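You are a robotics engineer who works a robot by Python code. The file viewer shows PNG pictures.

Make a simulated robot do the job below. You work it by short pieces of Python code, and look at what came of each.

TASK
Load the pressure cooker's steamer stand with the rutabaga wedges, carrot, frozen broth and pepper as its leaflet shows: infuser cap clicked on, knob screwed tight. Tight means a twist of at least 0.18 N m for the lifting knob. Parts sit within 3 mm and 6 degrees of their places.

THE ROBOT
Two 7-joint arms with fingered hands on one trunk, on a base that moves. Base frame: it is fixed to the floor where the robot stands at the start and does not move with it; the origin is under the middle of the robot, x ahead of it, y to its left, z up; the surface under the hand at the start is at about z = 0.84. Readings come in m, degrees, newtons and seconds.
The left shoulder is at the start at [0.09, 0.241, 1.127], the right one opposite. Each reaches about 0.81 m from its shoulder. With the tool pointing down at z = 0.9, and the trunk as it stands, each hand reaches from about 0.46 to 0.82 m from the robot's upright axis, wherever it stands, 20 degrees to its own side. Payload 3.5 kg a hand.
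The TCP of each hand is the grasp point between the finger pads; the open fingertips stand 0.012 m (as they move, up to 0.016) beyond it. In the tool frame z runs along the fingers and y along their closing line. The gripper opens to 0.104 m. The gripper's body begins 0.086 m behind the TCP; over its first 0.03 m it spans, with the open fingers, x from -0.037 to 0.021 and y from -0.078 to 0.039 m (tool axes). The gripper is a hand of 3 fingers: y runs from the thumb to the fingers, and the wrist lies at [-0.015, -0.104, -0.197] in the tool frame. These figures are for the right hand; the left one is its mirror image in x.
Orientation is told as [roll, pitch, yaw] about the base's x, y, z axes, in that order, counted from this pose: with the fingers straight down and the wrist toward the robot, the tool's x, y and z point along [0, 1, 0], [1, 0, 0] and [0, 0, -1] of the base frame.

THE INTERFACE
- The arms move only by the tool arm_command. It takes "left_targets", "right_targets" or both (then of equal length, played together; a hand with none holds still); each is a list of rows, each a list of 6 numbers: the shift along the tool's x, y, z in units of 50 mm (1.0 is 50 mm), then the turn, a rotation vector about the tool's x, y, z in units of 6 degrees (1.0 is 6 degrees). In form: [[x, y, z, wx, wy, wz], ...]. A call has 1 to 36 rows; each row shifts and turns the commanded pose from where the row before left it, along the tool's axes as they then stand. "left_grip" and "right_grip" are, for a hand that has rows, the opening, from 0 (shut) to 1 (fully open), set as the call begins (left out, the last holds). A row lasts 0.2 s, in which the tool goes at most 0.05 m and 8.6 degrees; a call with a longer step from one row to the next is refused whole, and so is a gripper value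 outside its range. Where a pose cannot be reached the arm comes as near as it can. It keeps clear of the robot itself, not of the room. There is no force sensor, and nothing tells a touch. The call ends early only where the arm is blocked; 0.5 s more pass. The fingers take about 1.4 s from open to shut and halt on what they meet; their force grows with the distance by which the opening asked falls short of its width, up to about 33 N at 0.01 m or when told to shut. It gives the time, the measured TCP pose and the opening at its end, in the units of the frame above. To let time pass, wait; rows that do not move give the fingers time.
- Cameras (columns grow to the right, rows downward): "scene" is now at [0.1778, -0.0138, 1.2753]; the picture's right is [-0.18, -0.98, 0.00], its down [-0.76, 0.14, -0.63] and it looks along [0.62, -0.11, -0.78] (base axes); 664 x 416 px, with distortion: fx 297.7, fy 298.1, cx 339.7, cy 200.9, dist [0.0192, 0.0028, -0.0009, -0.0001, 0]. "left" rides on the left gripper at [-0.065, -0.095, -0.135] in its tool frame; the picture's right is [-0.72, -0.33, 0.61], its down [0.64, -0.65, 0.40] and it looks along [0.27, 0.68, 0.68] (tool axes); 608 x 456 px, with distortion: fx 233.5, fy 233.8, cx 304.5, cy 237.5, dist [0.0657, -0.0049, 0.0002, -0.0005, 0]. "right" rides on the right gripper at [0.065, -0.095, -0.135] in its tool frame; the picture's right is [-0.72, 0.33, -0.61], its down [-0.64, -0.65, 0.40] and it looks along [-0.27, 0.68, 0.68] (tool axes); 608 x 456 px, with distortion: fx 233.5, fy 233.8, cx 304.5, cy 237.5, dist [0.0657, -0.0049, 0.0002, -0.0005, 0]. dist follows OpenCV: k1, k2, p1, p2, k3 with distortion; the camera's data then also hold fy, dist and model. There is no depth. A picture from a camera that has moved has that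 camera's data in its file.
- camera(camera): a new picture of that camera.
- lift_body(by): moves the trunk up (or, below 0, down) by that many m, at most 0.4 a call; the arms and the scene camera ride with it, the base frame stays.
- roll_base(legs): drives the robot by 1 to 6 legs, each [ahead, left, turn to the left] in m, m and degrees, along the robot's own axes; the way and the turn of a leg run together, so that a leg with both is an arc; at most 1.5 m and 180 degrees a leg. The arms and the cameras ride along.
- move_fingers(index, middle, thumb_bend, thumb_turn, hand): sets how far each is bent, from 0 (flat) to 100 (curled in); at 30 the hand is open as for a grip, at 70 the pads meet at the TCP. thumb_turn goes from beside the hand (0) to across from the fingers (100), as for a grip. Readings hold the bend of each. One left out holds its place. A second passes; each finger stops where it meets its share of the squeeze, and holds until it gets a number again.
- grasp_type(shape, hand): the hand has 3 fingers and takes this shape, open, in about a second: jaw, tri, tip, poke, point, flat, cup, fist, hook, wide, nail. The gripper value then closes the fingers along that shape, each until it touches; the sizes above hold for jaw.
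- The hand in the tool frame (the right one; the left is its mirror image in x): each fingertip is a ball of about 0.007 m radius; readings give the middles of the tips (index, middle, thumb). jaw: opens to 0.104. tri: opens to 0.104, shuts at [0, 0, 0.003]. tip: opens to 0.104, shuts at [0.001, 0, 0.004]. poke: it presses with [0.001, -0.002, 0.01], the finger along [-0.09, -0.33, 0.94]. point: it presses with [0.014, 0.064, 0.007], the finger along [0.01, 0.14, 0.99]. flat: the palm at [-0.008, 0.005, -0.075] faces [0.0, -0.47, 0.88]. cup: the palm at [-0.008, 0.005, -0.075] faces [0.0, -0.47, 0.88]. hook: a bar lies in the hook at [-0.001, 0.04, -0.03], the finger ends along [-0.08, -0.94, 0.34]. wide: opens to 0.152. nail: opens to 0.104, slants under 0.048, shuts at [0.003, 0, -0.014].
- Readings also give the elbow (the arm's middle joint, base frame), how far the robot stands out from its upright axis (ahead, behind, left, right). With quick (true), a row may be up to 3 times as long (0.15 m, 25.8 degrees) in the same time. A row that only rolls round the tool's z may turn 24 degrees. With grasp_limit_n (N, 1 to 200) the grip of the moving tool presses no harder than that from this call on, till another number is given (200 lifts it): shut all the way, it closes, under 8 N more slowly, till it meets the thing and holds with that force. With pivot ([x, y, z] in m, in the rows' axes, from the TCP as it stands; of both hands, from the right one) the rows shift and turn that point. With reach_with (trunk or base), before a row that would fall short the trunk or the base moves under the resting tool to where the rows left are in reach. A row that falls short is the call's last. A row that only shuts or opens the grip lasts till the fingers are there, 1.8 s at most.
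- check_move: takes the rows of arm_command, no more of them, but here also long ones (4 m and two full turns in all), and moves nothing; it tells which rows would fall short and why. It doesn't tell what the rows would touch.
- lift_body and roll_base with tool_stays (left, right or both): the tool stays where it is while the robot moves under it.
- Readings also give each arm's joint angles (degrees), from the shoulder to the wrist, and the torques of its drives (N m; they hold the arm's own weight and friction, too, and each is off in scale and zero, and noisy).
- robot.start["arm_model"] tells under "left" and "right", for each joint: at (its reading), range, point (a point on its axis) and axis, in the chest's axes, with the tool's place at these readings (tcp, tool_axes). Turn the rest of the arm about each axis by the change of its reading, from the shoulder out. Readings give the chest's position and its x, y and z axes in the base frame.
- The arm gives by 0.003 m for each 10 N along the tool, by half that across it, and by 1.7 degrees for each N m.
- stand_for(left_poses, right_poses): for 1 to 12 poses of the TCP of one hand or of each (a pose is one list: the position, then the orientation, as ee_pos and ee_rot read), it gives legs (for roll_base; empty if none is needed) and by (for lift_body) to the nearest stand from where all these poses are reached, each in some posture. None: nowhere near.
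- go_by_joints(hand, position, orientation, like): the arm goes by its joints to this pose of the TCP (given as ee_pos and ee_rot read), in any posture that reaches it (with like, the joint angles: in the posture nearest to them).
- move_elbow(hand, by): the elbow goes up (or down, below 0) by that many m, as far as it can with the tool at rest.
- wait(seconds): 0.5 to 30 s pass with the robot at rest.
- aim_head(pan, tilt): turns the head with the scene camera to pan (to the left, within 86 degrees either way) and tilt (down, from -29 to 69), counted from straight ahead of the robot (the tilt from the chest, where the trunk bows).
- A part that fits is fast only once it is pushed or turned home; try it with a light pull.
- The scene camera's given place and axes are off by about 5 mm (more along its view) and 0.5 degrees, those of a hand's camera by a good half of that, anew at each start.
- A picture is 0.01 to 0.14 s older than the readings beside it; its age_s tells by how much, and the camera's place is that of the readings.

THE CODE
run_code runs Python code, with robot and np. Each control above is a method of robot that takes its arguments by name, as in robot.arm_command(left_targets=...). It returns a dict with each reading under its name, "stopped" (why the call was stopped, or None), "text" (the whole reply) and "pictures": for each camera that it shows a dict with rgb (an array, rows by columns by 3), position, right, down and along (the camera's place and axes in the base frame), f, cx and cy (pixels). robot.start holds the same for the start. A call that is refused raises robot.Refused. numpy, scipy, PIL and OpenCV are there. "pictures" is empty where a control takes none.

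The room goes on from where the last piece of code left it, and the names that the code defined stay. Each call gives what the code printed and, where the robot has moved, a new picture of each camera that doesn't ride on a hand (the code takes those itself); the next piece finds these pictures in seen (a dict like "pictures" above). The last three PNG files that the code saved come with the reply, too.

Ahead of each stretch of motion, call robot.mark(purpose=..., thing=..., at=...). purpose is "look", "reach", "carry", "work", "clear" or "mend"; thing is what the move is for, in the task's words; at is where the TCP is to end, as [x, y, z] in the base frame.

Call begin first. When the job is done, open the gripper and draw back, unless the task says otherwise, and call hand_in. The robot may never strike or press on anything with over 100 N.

Request:
begin()

```text
The code runs in /workdir/runs/start0.
time: 0.0
left_ee_pos: [0.4721, 0.0292, 1.255]
left_ee_rot: [-0.1, -0.1, 0.1]
left_finger_gap: 0.1038
left_shape: jaw
left_bend: [30.0, 30.0, 30.0, 97.0]
left_fingertips: [[-0.0064, 0.0577, 0.0026], [0.0116, 0.0596, 0.0041], [-0.0003, -0.0589, 0.0021]]
left_joint angles: [131.8, 10.9, -62.5, 83.8, 80.0, -115.2, 69.2]
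left_joint torques: [10.18, 0.88, 5.1, -1.86, -0.41, 0.24, 0.05]
left_elbow: [0.3423, 0.2723, 1.29]
right_ee_pos: [0.4205, -0.3816, 1.1636]
right_ee_rot: [0.0, 0.0, -0.1]
right_finger_gap: 0.1037
right_shape: jaw
right_bend: [30.0, 30.0, 30.0, 97.0]
right_fingertips: [[0.0057, 0.0574, 0.0028], [-0.0107, 0.0598, 0.0045], [0.0005, -0.0592, 0.0023]]
right_joint angles: [91.6, 69.7, -23.9, 115.2, 85.0, -115.2, 35.5]
right_joint torques: [7.51, 1.24, 1.99, -1.45, -0.32, 0.83, 0.0]
right_elbow: [0.2089, -0.5181, 1.1325]
trunk travel left (down, up): [-0.225, 0.529]
robot x, y, heading: [0.0004, 0.0026, -0.1]
stands out: [0.548, 0.24, 0.344, 0.593]
chest position: [0.0713, 0.0005, 1.1316]
chest axes: [[0.9807, 0.0, -0.1953], [0.0, 1.0, 0.0], [0.1953, 0.0, 0.9807]]
head pan, tilt: [-10.2, 50.8]
at 0 s; pictures: scene
```

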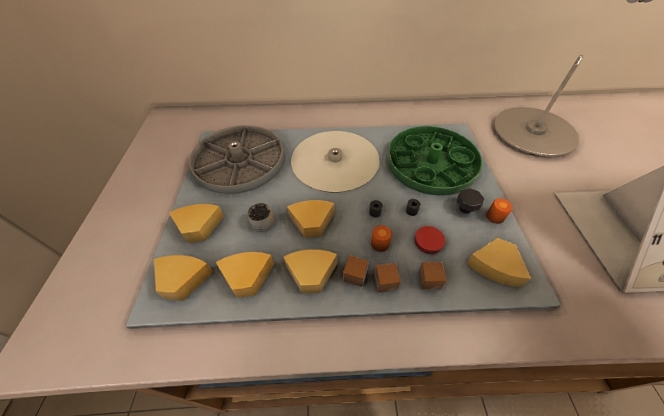

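```python
from PIL import Image
import cv2, json
print(robot.start.keys())
p=robot.start['pictures']['scene']
print({k:v for k,v in p.items() if k!='rgb'})
print(robot.start['arm_model'])
def save(rgb,name,scale=2,crop=None):
    im=Image.fromarray(rgb)
    if crop: im=im.crop(crop)
    im=im.resize((int(im.width*scale),int(im.height*scale)),Image.LANCZOS)
    im.save(name)
save(p['rgb'],'s0.png',2.5)
l=robot.camera(camera='left'); r=robot.camera(camera='right')
print(l['text'])
save(l['pictures']['left']['rgb'],'l0.png',2)
save(r['pictures']['right']['rgb'],'r0.png',2)
```

```text
dict_keys(['stopped', 'text', 'time', 'left_ee_pos', 'left_ee_rot', 'left_finger_gap', 'left_shape', 'left_bend', 'left_fingertips', 'left_joint angles', 'left_joint torques', 'left_elbow', 'right_ee_pos', 'right_ee_rot', 'right_finger_gap', 'right_shape', 'right_bend', 'right_fingertips', 'right_joint angles', 'right_joint torques', 'right_elbow', 'trunk travel left (down, up)', 'robot x, y, heading', 'stands out', 'chest position', 'chest axes', 'head pan, tilt', 'pictures', 'arm_model'])
{'position': array([ 0.1778, -0.0138,  1.2753]), 'right': array([-0.1765, -0.9843,  0.    ]), 'down': array([-0.7633,  0.1368, -0.6314]), 'along': array([ 0.6215, -0.1114, -0.7755]), 'f': 297.7, 'cx': 339.7, 'cy': 200.9, 'fy': 298.1, 'dist': array([ 0.0192,  0.0028, -0.0009, -0.0001,  0.    ]), 'model': 'radial', 'age_s': 0.048}
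{'left': {'at': [131.79, 10.85, -62.54, 83.78, 79.96, -115.17, 69.15], 'range': [[-66.0, 170.0], [-23.0, 147.0], [-147.0, 147.0], [2.0, 144.0], [-164.0, 164.0], [-115.0, 115.0], [-172.0, 172.0]], 'point': [[0.02, 0.1735, 0.0], [0.02, 0.2405, 0.0], [0.0863, 0.2576, 0.0592], [0.2356, 0.2723, 0.2105], [0.248, 0.205, 0.2743], [0.2286, 0.0448, 0.3734], [0.2697, 0.0449, 0.3368]], 'axis': [[0.0, -1.0, 0.0], [-0.6663, 0.0, 0.7456], [-0.7323, -0.1883, -0.6544], [0.656, -0.4528, -0.6038], [0.1023, 0.846, -0.5233], [-0.622, -0.3561, -0.6973], [-0.7461, -0.0006, 0.6659]], 'slides': [False, False, False, False, False, False, False], 'tcp': [0.3696, 0.0299, 0.2003], 'tool_axes': [[-0.0006, 1.0, 0.0002], [0.9808, 0.0006, 0.1951], [0.1951, 0.0003, -0.9808]]}, 'right': {'at': [91.59, 69.67, -23.89, 115.17, 84.95, -115.17, 35.49], 'range': [[-66.0, 170.0], [-23.0, 147.0], [-147.0, 147.0], [2.0, 144.0], [-164.0, 164.0], [-115.0, 115.0], [-172.0, 172.0]], 'point': [[0.02, -0.1735, 0.0], [0.02, -0.2405, 0.0], [0.0514, -0.3254, 0.0009], [0.1349, -0.5193, 0.0295], [0.1637, -0.4951, 0.1152], [0.1965, -0.3955, 0.2728], [0.2375, -0.3955, 0.2362]], 'axis': [[0.0, -1.0, 0.0], [0.0277, 0.0, -0.9996], [0.3473, -0.9377, 0.0096], [-0.8682, -0.3177, 0.3811], [0.173, 0.5262, 0.8326], [0.3869, -0.8137, 0.4339], [0.7463, -0.0001, -0.6657]], 'slides': [False, False, False, False, False, False, False], 'tcp': [0.3374, -0.3804, 0.0997], 'tool_axes': [[-0.0005, 1.0, -0.0008], [0.9807, 0.0007, 0.1954], [0.1954, -0.0007, -0.9807]]}}
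taken
at 0 s; pictures: s0.png, l0.png, r0.png
```

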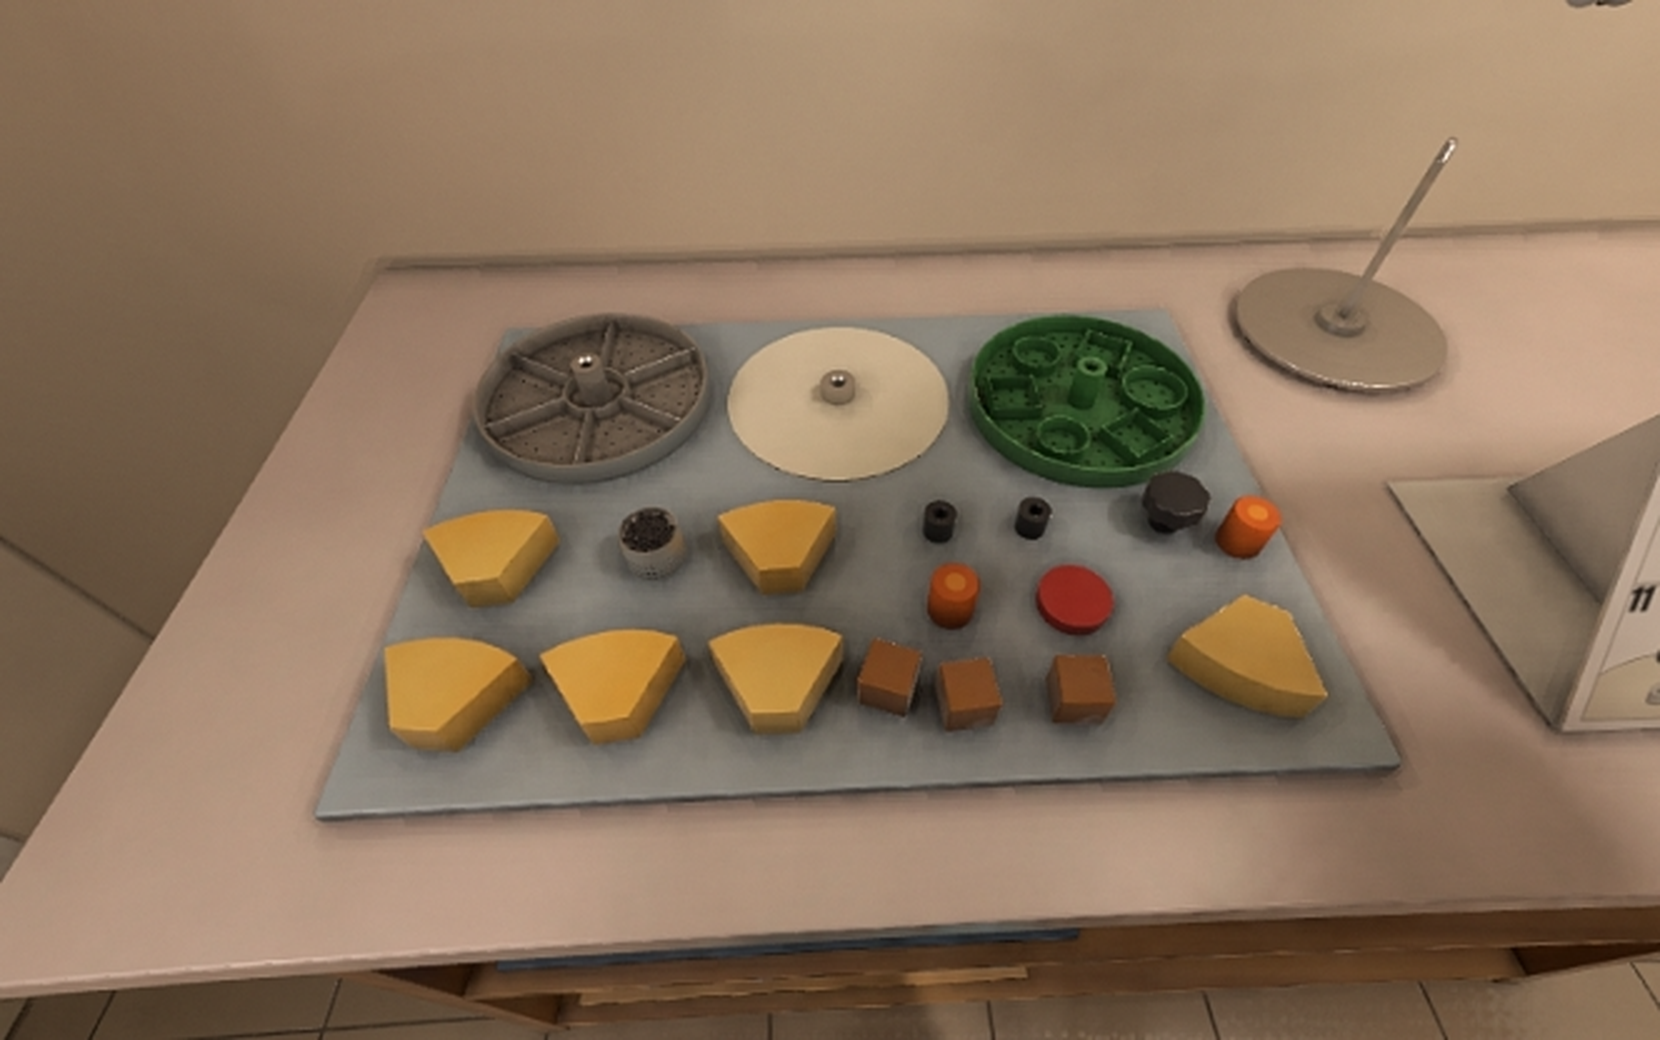

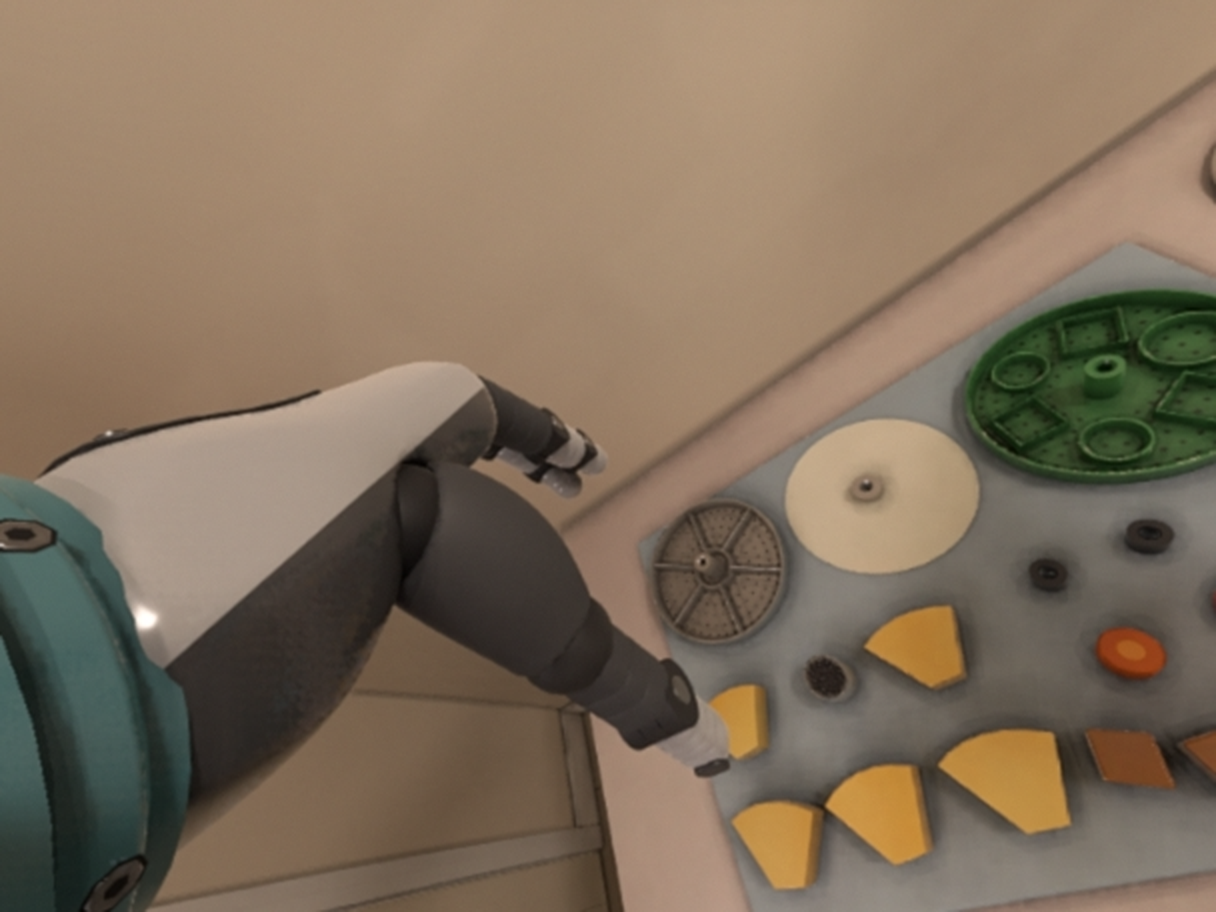

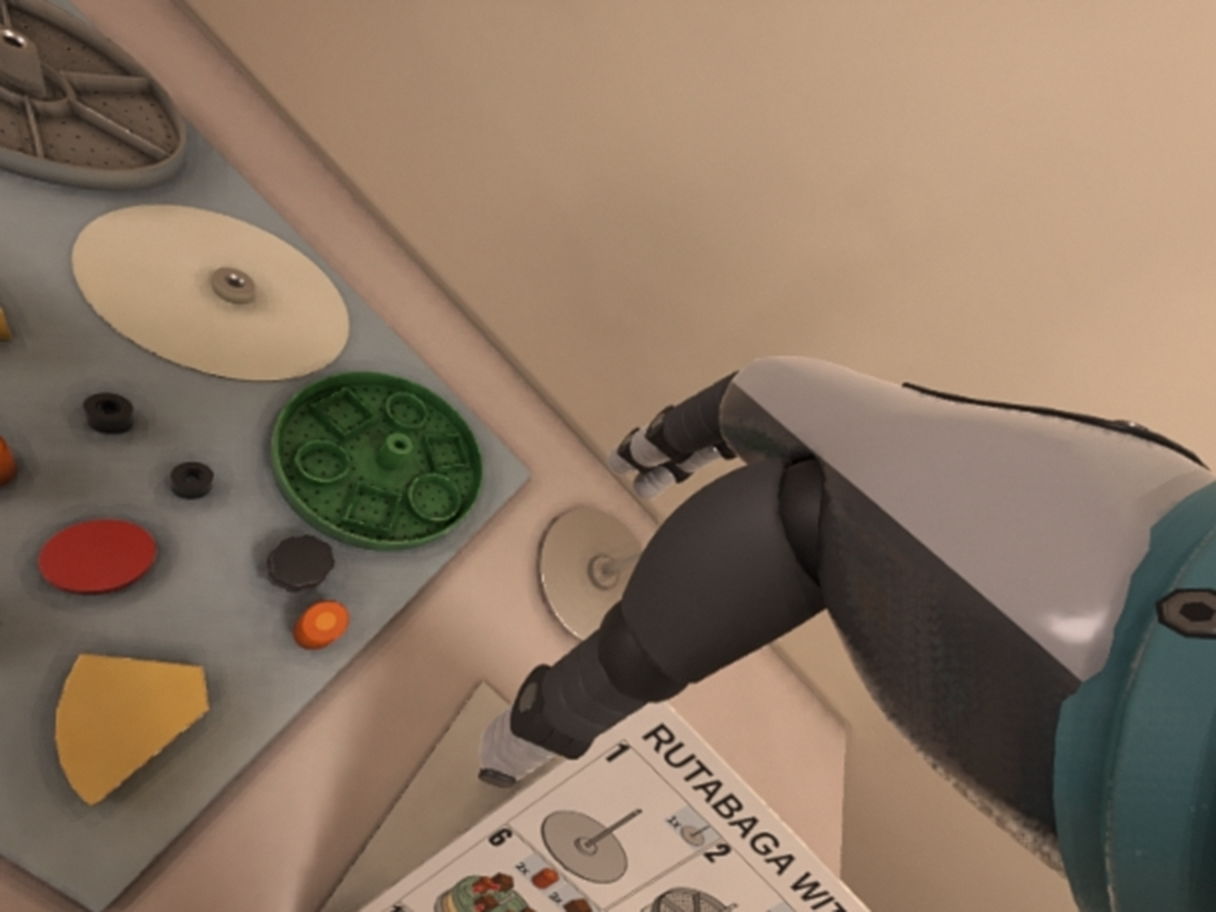

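```python
robot.mark(purpose='look',thing='leaflet',at=[0.4205,-0.3816,1.1636])
r=robot.aim_head(pan=-62,tilt=40)
print(r['text'])
c=robot.camera(camera='scene')['pictures']['scene']
S1=c
save(c['rgb'],'s1.png',2.5)
```

```text
time: 1.6
left_ee_pos: [0.4721, 0.0292, 1.255]
left_ee_rot: [-0.1, -0.1, 0.1]
left_finger_gap: 0.1038
left_shape: jaw
left_bend: [30.0, 30.0, 30.0, 97.0]
left_fingertips: [[-0.0064, 0.0577, 0.0026], [0.0116, 0.0596, 0.0041], [-0.0003, -0.0589, 0.0021]]
left_joint angles: [131.8, 10.9, -62.5, 83.8, 80.0, -115.2, 69.2]
left_joint torques: [10.31, 0.98, 5.34, -1.79, -0.47, 0.3, 0.02]
left_elbow: [0.3423, 0.2723, 1.29]
right_ee_pos: [0.4205, -0.3816, 1.1636]
right_ee_rot: [0.0, 0.0, -0.1]
right_finger_gap: 0.1037
right_shape: jaw
right_bend: [30.0, 30.0, 30.0, 97.0]
right_fingertips: [[0.0057, 0.0574, 0.0028], [-0.0107, 0.0598, 0.0045], [0.0005, -0.0592, 0.0023]]
right_joint angles: [91.6, 69.7, -23.9, 115.2, 85.0, -115.2, 35.5]
right_joint torques: [7.26, 1.42, 2.04, -1.33, -0.3, 0.84, -0.01]
right_elbow: [0.2089, -0.5181, 1.1325]
trunk travel left (down, up): [-0.225, 0.529]
robot x, y, heading: [0.0004, 0.0026, -0.1]
stands out: [0.548, 0.24, 0.344, 0.593]
chest position: [0.0713, 0.0005, 1.1316]
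chest axes: [[0.9807, 0.0, -0.1953], [0.0, 1.0, 0.0], [0.1953, 0.0, 0.9807]]
head pan, tilt: [-62.1, 40.0]
at 2 s; pictures: scene, s1.png
```

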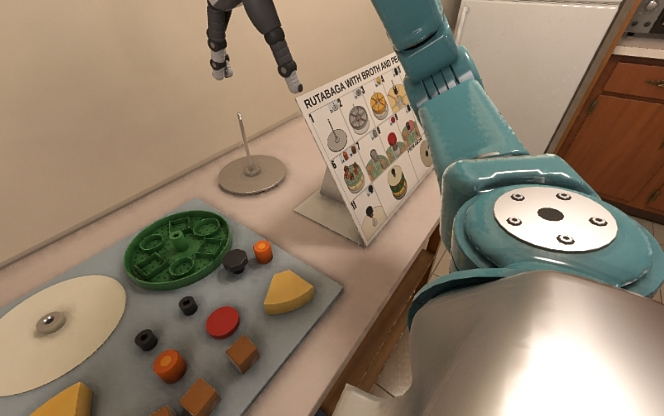

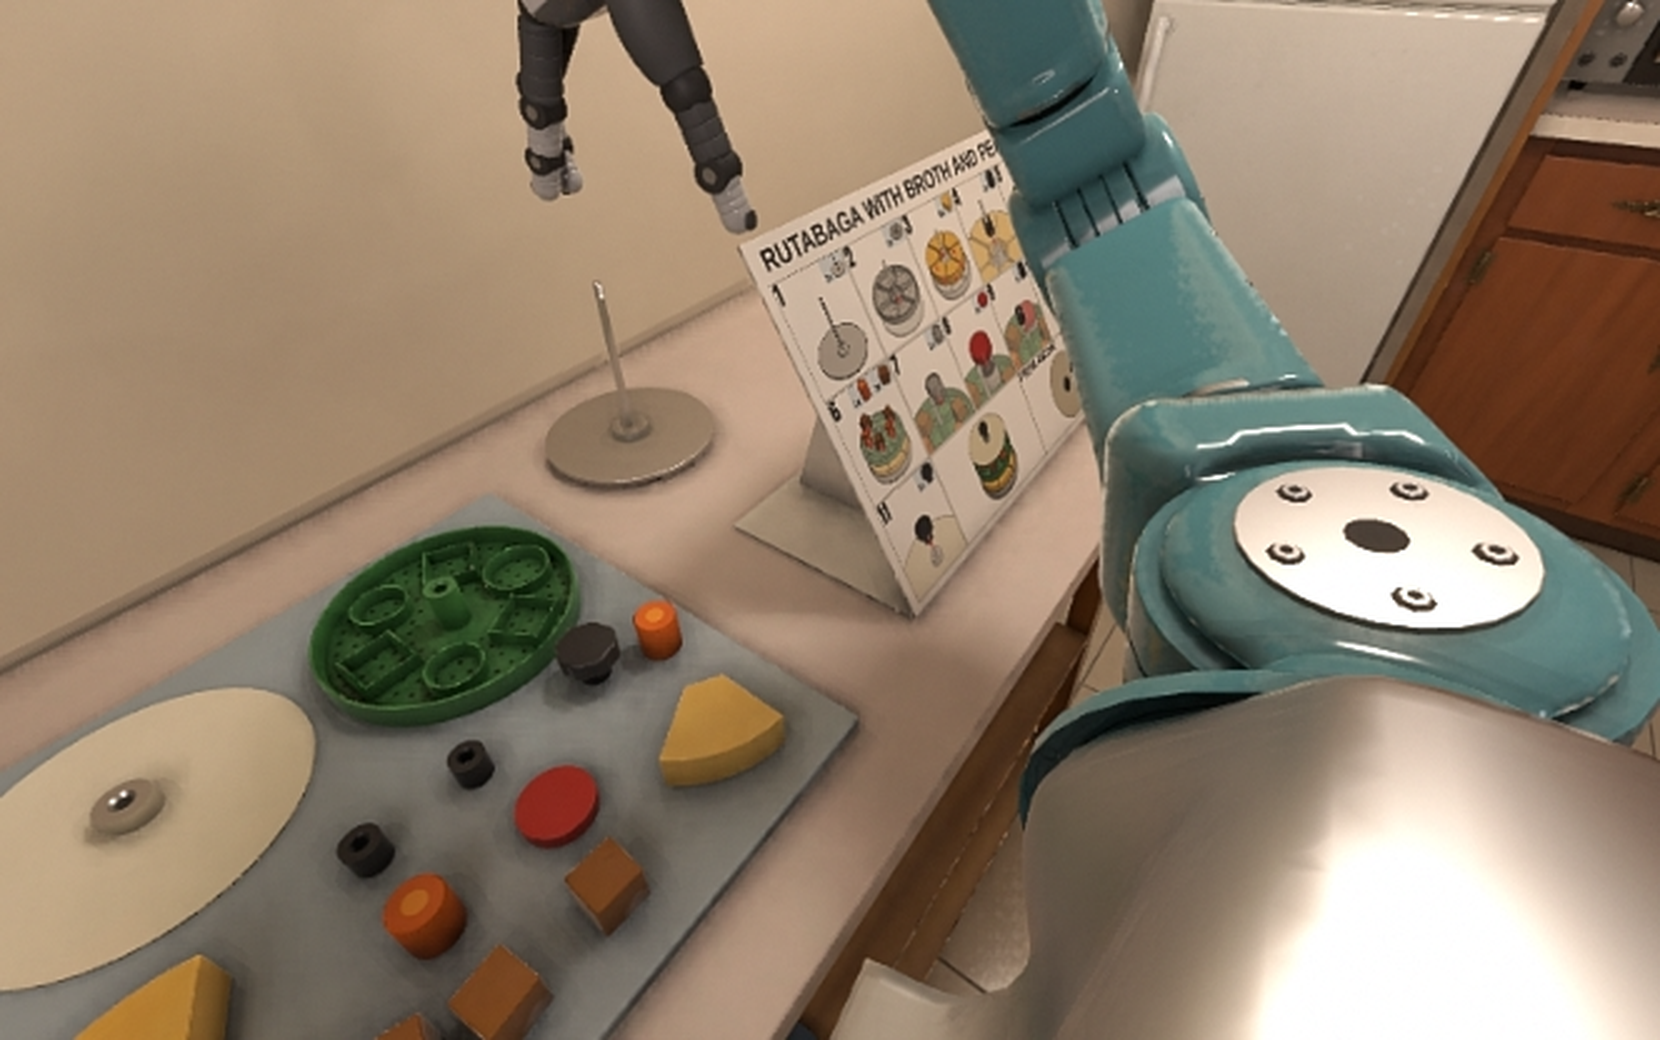

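```python
from scipy.spatial.transform import Rotation as Rot
S0=robot.start['pictures']['scene']
L0=l['pictures']['left']; R0=r0=robot.camera(camera='right')['pictures']['right']
def Kof(c): return np.array([[c['f'],0,c['cx']],[0,c.get('fy',c['f']),c['cy']],[0,0,1.]])
def Rof(c):
    M=np.array([c['right'],c['down'],c['along']],float).T
    u,s,vt=np.linalg.svd(M); return u@vt
def ray(c,u,v):
    n=cv2.undistortPoints(np.array([[[u,v]]],float),Kof(c),np.array(c['dist'],float))[0,0]
    d=Rof(c)@np.array([n[0],n[1],1.]); return d/np.linalg.norm(d)
def onz(c,u,v,z):
    d=ray(c,u,v); p=np.array(c['position']); return p+d*(z-p[2])/d[2]
def proj(c,P):
    P=np.atleast_2d(np.array(P,float)); Q=(P-np.array(c['position']))@Rof(c)
    uv,_=cv2.projectPoints(Q,np.zeros(3),np.zeros(3),Kof(c),np.array(c['dist'],float))
    return uv[:,0,:]
def tri(obs):
    A=np.zeros((3,3));b=np.zeros(3)
    for c,u,v in obs:
        d=ray(c,u,v);M=np.eye(3)-np.outer(d,d);A+=M;b+=M@np.array(c['position'])
    P=np.linalg.solve(A,b)
    return P,[np.round(proj(c,P)[0]-[u,v],1) for c,u,v in obs]
def px(x,s,o=0): return (x+0.5)/s-0.5+o
np.set_printoptions(precision=4,suppress=True,linewidth=160)
for n,(u,v) in dict(mFL=(318,818),mFR=(1399,768),mBL=(505,329),mBR=(1171,310),base=(1340,330),leafBL=(1563,728),foot=(1388,482),grey=(592,398),cream=(838,402),green=(1087,400),tFL=(0,990),tFR=(1660,897),tBL=(380,262),tBR=(1660,222)).items():
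    print(n,onz(S0,px(u,2.5),px(v,2.5),0.84))
print()
for n,(u,v) in dict(mFR=(858,715),mBR=(487,495),base=(630,437),leafBL=(917,615),leafB2=(1085,425),foot=(735,524)).items():
    print(n,onz(S1,px(u,2.5),px(v,2.5),0.84))
print(tri([(S0,px(1171,2.5),px(310,2.5)),(R0,px(529,2),px(475,2)),(L0,px(1131,2),px(242,2))]))
print(tri([(S0,px(1388,2.5),px(482,2.5)),(R0,px(484,2),px(682,2))]))
print(tri([(S1,px(741,2.5),px(240,2.5)),(R0,px(663,2),px(700,2))]))
print(S1['position'])
```

```text
mFL [0.3567 0.2542 0.84  ]
mFR [ 0.2758 -0.3543  0.84  ]
mBL [0.7866 0.201  0.84  ]
mBR [ 0.7049 -0.4178  0.84  ]
base [ 0.6483 -0.5553  0.84  ]
leafBL [ 0.2815 -0.4636  0.84  ]
foot [ 0.4742 -0.4843  0.84  ]
grey [0.6782 0.119  0.84  ]
cream [ 0.6369 -0.0858  0.84  ]
green [ 0.6018 -0.2938  0.84  ]
tFL [0.3016 0.3787 0.84  ]
tFR [ 0.1947 -0.4414  0.84  ]
tBL [0.918 0.335 0.84 ]
tBR [ 0.7481 -0.9748  0.84  ]

mFR [ 0.2799 -0.3503  0.84  ]
mBR [ 0.7036 -0.4011  0.84  ]
base [ 0.6482 -0.5393  0.84  ]
leafBL [ 0.2809 -0.4546  0.84  ]
leafB2 [ 0.2312 -0.7855  0.84  ]
foot [ 0.4721 -0.477   0.84  ]
(array([ 0.6813, -0.3994,  0.8578]), [array([-0.4,  0.6]), array([ 1., -1.]), array([1.6, 0.5])])
(array([ 0.4647, -0.474 ,  0.8503]), [array([1.3, 0.9]), array([ 0.2, -1.6])])
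(array([ 0.4217, -0.4652,  1.1134]), [array([ 2.3, -0.4]), array([-1.2, -4.2])])
[ 0.1417 -0.0775  1.2911]
at 2 s; pictures: none, as the robot has not moved
```

```python
def plane_view(c,O,U,V,w,h,res,interp=cv2.INTER_CUBIC):
    xs=np.arange(0,w,res); ys=np.arange(0,h,res)
    X,Y=np.meshgrid(xs,ys)
    P=np.array(O)+X[...,None]*np.array(U)+Y[...,None]*np.array(V)
    Q=(P-np.array(c['position']))@Rof(c)
    z=np.maximum(Q[...,2],1e-3); x=Q[...,0]/z; y=Q[...,1]/z
    k1,k2,p1,p2,k3=c['dist']; r2=np.minimum(x*x+y*y,6)
    g=1+k1*r2+k2*r2*r2
    xd=x*g+2*p1*x*y+p2*(r2+2*x*x); yd=y*g+p1*(r2+2*y*y)+2*p2*x*y
    u=c['f']*xd+c['cx']; v=c.get('fy',c['f'])*yd+c['cy']
    return cv2.remap(c['rgb'],u.astype(np.float32),v.astype(np.float32),interp)
BL=onz(S1,px(917,2.5),px(615,2.5),0.852); B2=onz(S1,px(1085,2.5),px(425,2.5),0.852)
TL=np.array([0.4217,-0.4652,1.1134])
U=(B2-BL)/np.linalg.norm(B2-BL); print(BL,B2,U)
V=BL-TL; V-=U*(V@U); H=np.linalg.norm(V); V/=H; print(V,H)
im=plane_view(S1,BL-V*(H+0.02)-U*0.02,U,V,0.5,H+0.04,0.0003)
Image.fromarray(im).save('leaf.png')
```

```text
[ 0.2772 -0.4446  0.852 ] [ 0.2289 -0.7667  0.852 ] [-0.1485 -0.9889  0.    ]
[-0.4821  0.0724 -0.8731] 0.29937813951914677
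at 2 s; pictures: leaf.png
```

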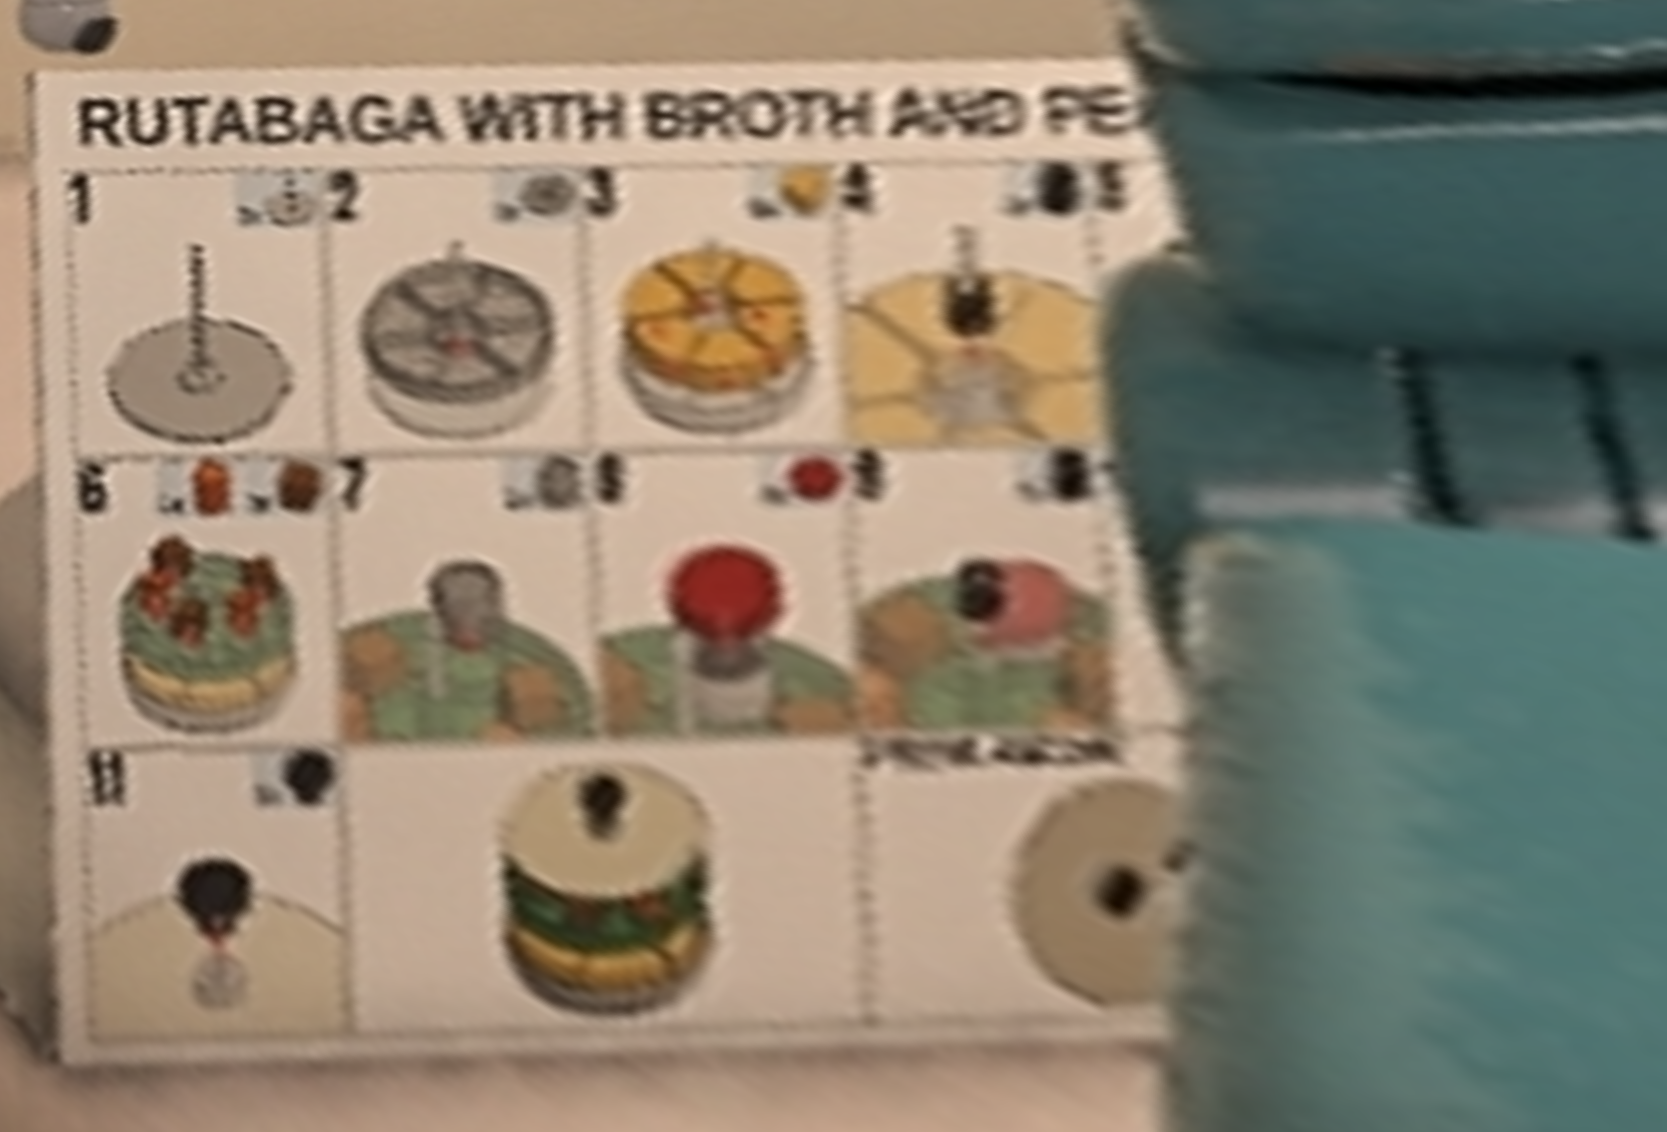

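```python
from scipy.optimize import least_squares
AM=robot.start['arm_model']
R0T=np.array([[0,1,0],[1,0,0],[0,0,-1.]]).T
def rpy2R(r): return Rot.from_euler('xyz',r,degrees=True).as_matrix()@R0T
def R2rpy(R): return Rot.from_matrix(R@R0T.T).as_euler('xyz',degrees=True)
def fk(hand,q,chest=None,full=False):
    m=AM[hand]; T=np.eye(4); pts=[];axs=[]
    for i in range(7):
        a=np.array(m['axis'][i]);a=a/np.linalg.norm(a);p=np.array(m['point'][i])
        pts.append(T[:3,:3]@p+T[:3,3]); axs.append(T[:3,:3]@a)
        Ri=Rot.from_rotvec(a*np.radians(q[i]-m['at'][i])).as_matrix()
        Ti=np.eye(4);Ti[:3,:3]=Ri;Ti[:3,3]=p-Ri@p;T=T@Ti
    P=T[:3,:3]@np.array(m['tcp'])+T[:3,3]; R=T[:3,:3]@np.array(m['tool_axes']).T
    pts=np.array(pts);axs=np.array(axs)
    if chest is not None:
        cp,cR=chest; P=cR@P+cp; R=cR@R; pts=pts@cR.T+cp; axs=axs@cR.T
    return (P,R,pts,axs) if full else (P,R)
def chest_of(s): return np.array(s['chest position']),np.array(s['chest axes']).T
st=robot.start
for h in ['left','right']:
    P,R,pts,axs=fk(h,st[h+'_joint angles'],chest_of(st),True); print(P,R2rpy(R)); print(pts)
    print(fk(h,[0]*7,None,True))
def top_view(c,z,x0,x1,y0,y1,res):
    return plane_view(c,[x1,y1,z],[0,-1,0],[-1,0,0],y1-y0,x1-x0,res)
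# triangulate some features
F=dict(
greyhub=[(S0,px(586,2.5),px(362,2.5)),(L0,px(703,2),px(562,2)),(R0,px(14,2),px(39,2))],
creamhub=[(S0,px(838,2.5),px(380,2.5)),(L0,px(866,2),px(486,2)),(R0,px(235,2),px(281,2)),(S1,px(122,2.5),px(800,2.5))],
greenhub=[(S0,px(1092,2.5),px(367,2.5)),(L0,px(1106,2),px(365,2)),(R0,px(399,2),px(443,2)),(S1,px(439,2.5),px(587,2.5))],
sp1=[(S0,px(940,2.5),px(513,2.5)),(L0,px(1050,2),px(572,2)),(R0,px(107,2),px(407,2)),(S1,px(360,2.5),px(843,2.5))],
sp2=[(S0,px(1035,2.5),px(509,2.5)),(L0,px(1151,2),px(533,2)),(R0,px(192,2),px(477,2)),(S1,px(467,2.5),px(755,2.5))],
car1=[(S0,px(956,2.5),px(581,2.5)),(L0,px(1131,2),px(651,2)),(S1,px(416,2.5),px(901,2.5))],
car2=[(S0,px(1258,2.5),px(513,2.5)),(R0,px(325,2),px(621,2)),(S1,px(655,2.5),px(615,2.5))],
knob=[(S0,px(1177,2.5),px(494,2.5)),(R0,px(300,2),px(562,2)),(S1,px(587,2.5),px(645,2.5))],
cap=[(S0,px(1076,2.5),px(595,2.5)),(R0,px(97,2),px(555,2)),(S1,px(556,2.5),px(801,2.5))],
cup=[(S0,px(648,2.5),px(530,2.5)),(L0,px(825,2),px(677,2))],
rodtop=[(S0,px(1452,2.5),px(142,2.5)),(S1,px(598,2.5),px(284,2.5))],
boss=[(S0,px(1344,2.5),px(314,2.5)),(S1,px(629,2.5),px(421,2.5)),(R0,px(607,2),px(569,2))],
)
for k,v in F.items(): print(k,*tri(v))
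```

```text
[0.4727 0.0307 1.2561] [-0.0389  0.0303  0.0771]
[[0.0909 0.174  1.1277]
 [0.0909 0.241  1.1277]
 [0.1675 0.2582 1.1728]
 [0.3434 0.2731 1.2921]
 [0.368  0.2058 1.3523]
 [0.3683 0.0457 1.4534]
 [0.4015 0.0458 1.4095]]
(array([-0.0153,  0.2256, -0.8005]), array([[-0.0001,  0.7987, -0.6018],
       [ 1.    ,  0.0001, -0.    ],
       [ 0.    , -0.6018, -0.7987]]), array([[ 0.02  ,  0.1735,  0.    ],
       [ 0.02  ,  0.2405,  0.    ],
       [ 0.02  ,  0.2406, -0.0905],
       [ 0.0487,  0.2406, -0.3016],
       [ 0.02  ,  0.2406, -0.3907],
       [ 0.0201,  0.2406, -0.5801],
       [ 0.02  ,  0.2407, -0.6351]]), array([[ 0.    , -1.    ,  0.    ],
       [ 1.    ,  0.    , -0.0001],
       [ 0.0001, -0.0001,  1.    ],
       [-0.0001, -1.    , -0.0001],
       [-0.    , -0.0001,  1.    ],
       [ 0.    , -1.    , -0.0001],
       [-0.0001, -0.    ,  1.    ]]))
[ 0.4214 -0.3799  1.1634] [-0.0628  0.035   0.0465]
[[ 0.0909 -0.173   1.1277]
 [ 0.0909 -0.24    1.1277]
 [ 0.1218 -0.3249  1.1225]
 [ 0.2092 -0.5189  1.1342]
 [ 0.2542 -0.4946  1.2126]
 [ 0.3171 -0.395   1.3608]
 [ 0.3502 -0.395   1.3168]]
(array([-0.0154, -0.2253, -0.8004]), array([[ 0.    ,  0.7987, -0.6017],
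       [ 1.    ,  0.0001,  0.0001],
       [ 0.0001, -0.6017, -0.7987]]), array([[ 0.02  , -0.1735,  0.    ],
       [ 0.02  , -0.2405,  0.    ],
       [ 0.02  , -0.2405, -0.0905],
       [ 0.0488, -0.2405, -0.3016],
       [ 0.02  , -0.2405, -0.3907],
       [ 0.02  , -0.2405, -0.58  ],
       [ 0.0199, -0.2405, -0.6349]]), array([[ 0.    , -1.    ,  0.    ],
       [-1.    ,  0.    ,  0.    ],
       [-0.0001,  0.    , -1.    ],
       [ 0.    , -1.    , -0.    ],
       [-0.    ,  0.0001, -1.    ],
       [-0.    , -1.    , -0.0001],
       [ 0.0001,  0.0002, -1.    ]]))
greyhub [0.6594 0.1071 0.8924] [array([1. , 0.3]), array([-0.3,  1. ]), array([ 1.3, -0.5])]
creamhub [ 0.6271 -0.0843  0.8708] [array([-0.1,  0.9]), array([-0.4,  1.5]), array([ 1. , -1.5]), array([ 2.5, -2.3])]
greenhub [ 0.5827 -0.2753  0.894 ] [array([-0.5,  0.4]), array([-0.4,  2.1]), array([ 1. , -1.5]), array([ 1.9, -1.3])]
sp1 [ 0.4789 -0.1301  0.8735] [array([-0.3,  0.7]), array([-0. ,  2.2]), array([ 2.1, -1.9]), array([ 2.3, -2.3])]
sp2 [ 0.4703 -0.195   0.8734] [array([-0.5,  0.9]), array([1. , 1.7]), array([ 1.9, -2.6]), array([ 1.8, -1.5])]
car1 [ 0.4166 -0.1215  0.8861] [array([-1.2,  0.2]), array([-0. ,  0.8]), array([ 1.4, -2.3])]
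car2 [ 0.4285 -0.3285  0.891 ] [array([-0.6,  1. ]), array([ 0. , -2.1]), array([ 1.5, -1.1])]
knob [ 0.4544 -0.2869  0.8877] [array([-0.1,  1.3]), array([ 0.3, -2.5]), array([ 1.5, -1. ])]
cap [ 0.4025 -0.1999  0.8676] [array([-0.6,  1. ]), array([ 0.2, -2.5]), array([ 2.1, -1.5])]
cup [0.4964 0.0648 0.8787] [array([ 0.6, -0. ]), array([-0.5,  0.3])]
rodtop [ 0.6207 -0.5175  1.0235] [array([-0.2,  1.1]), array([-0.4, -0.7])]
boss [ 0.6409 -0.5401  0.8635] [array([-0.5,  0.6]), array([ 1.1, -0.5]), array([-0.1, -1.1])]
at 2 s; pictures: none, as the robot has not moved
```

```python
def grid(im,x0,x1,y0,y1,res,step=0.02):
    im=im.copy()
    for x in np.arange(np.ceil(x0/step)*step,x1,step):
        r_=int(round((x1-x)/res)); cv2.line(im,(0,r_),(12,r_),(255,255,255),1); cv2.putText(im,'%.2f'%x,(14,r_+4),0,0.4,(255,255,255),1)
        for y in np.arange(np.ceil(y0/step)*step,y1,step):
            cv2.circle(im,(int(round((y1-y)/res)),r_),1,(0,255,255),-1)
    for y in np.arange(np.ceil(y0/step)*step,y1,step):
        c_=int(round((y1-y)/res)); cv2.line(im,(c_,0),(c_,12),(255,255,255),1); cv2.putText(im,'%.2f'%y,(c_-16,24),0,0.35,(255,255,255),1)
    return im
def tv(c,z,x0,x1,y0,y1,res,step=0.02): return grid(top_view(c,z,x0,x1,y0,y1,res),x0,x1,y0,y1,res,step)
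Image.fromarray(tv(S0,0.88,0.28,0.76,-0.4,0.26,0.0004)).save('a.png')
Image.fromarray(tv(L0,0.88,0.28,0.76,-0.4,0.26,0.0004)).save('b.png')
Image.fromarray(tv(R0,0.88,0.28,0.76,-0.64,0.02,0.0004)).save('c.png')
```

```text
at 2 s; pictures: a.png, b.png, c.png
```

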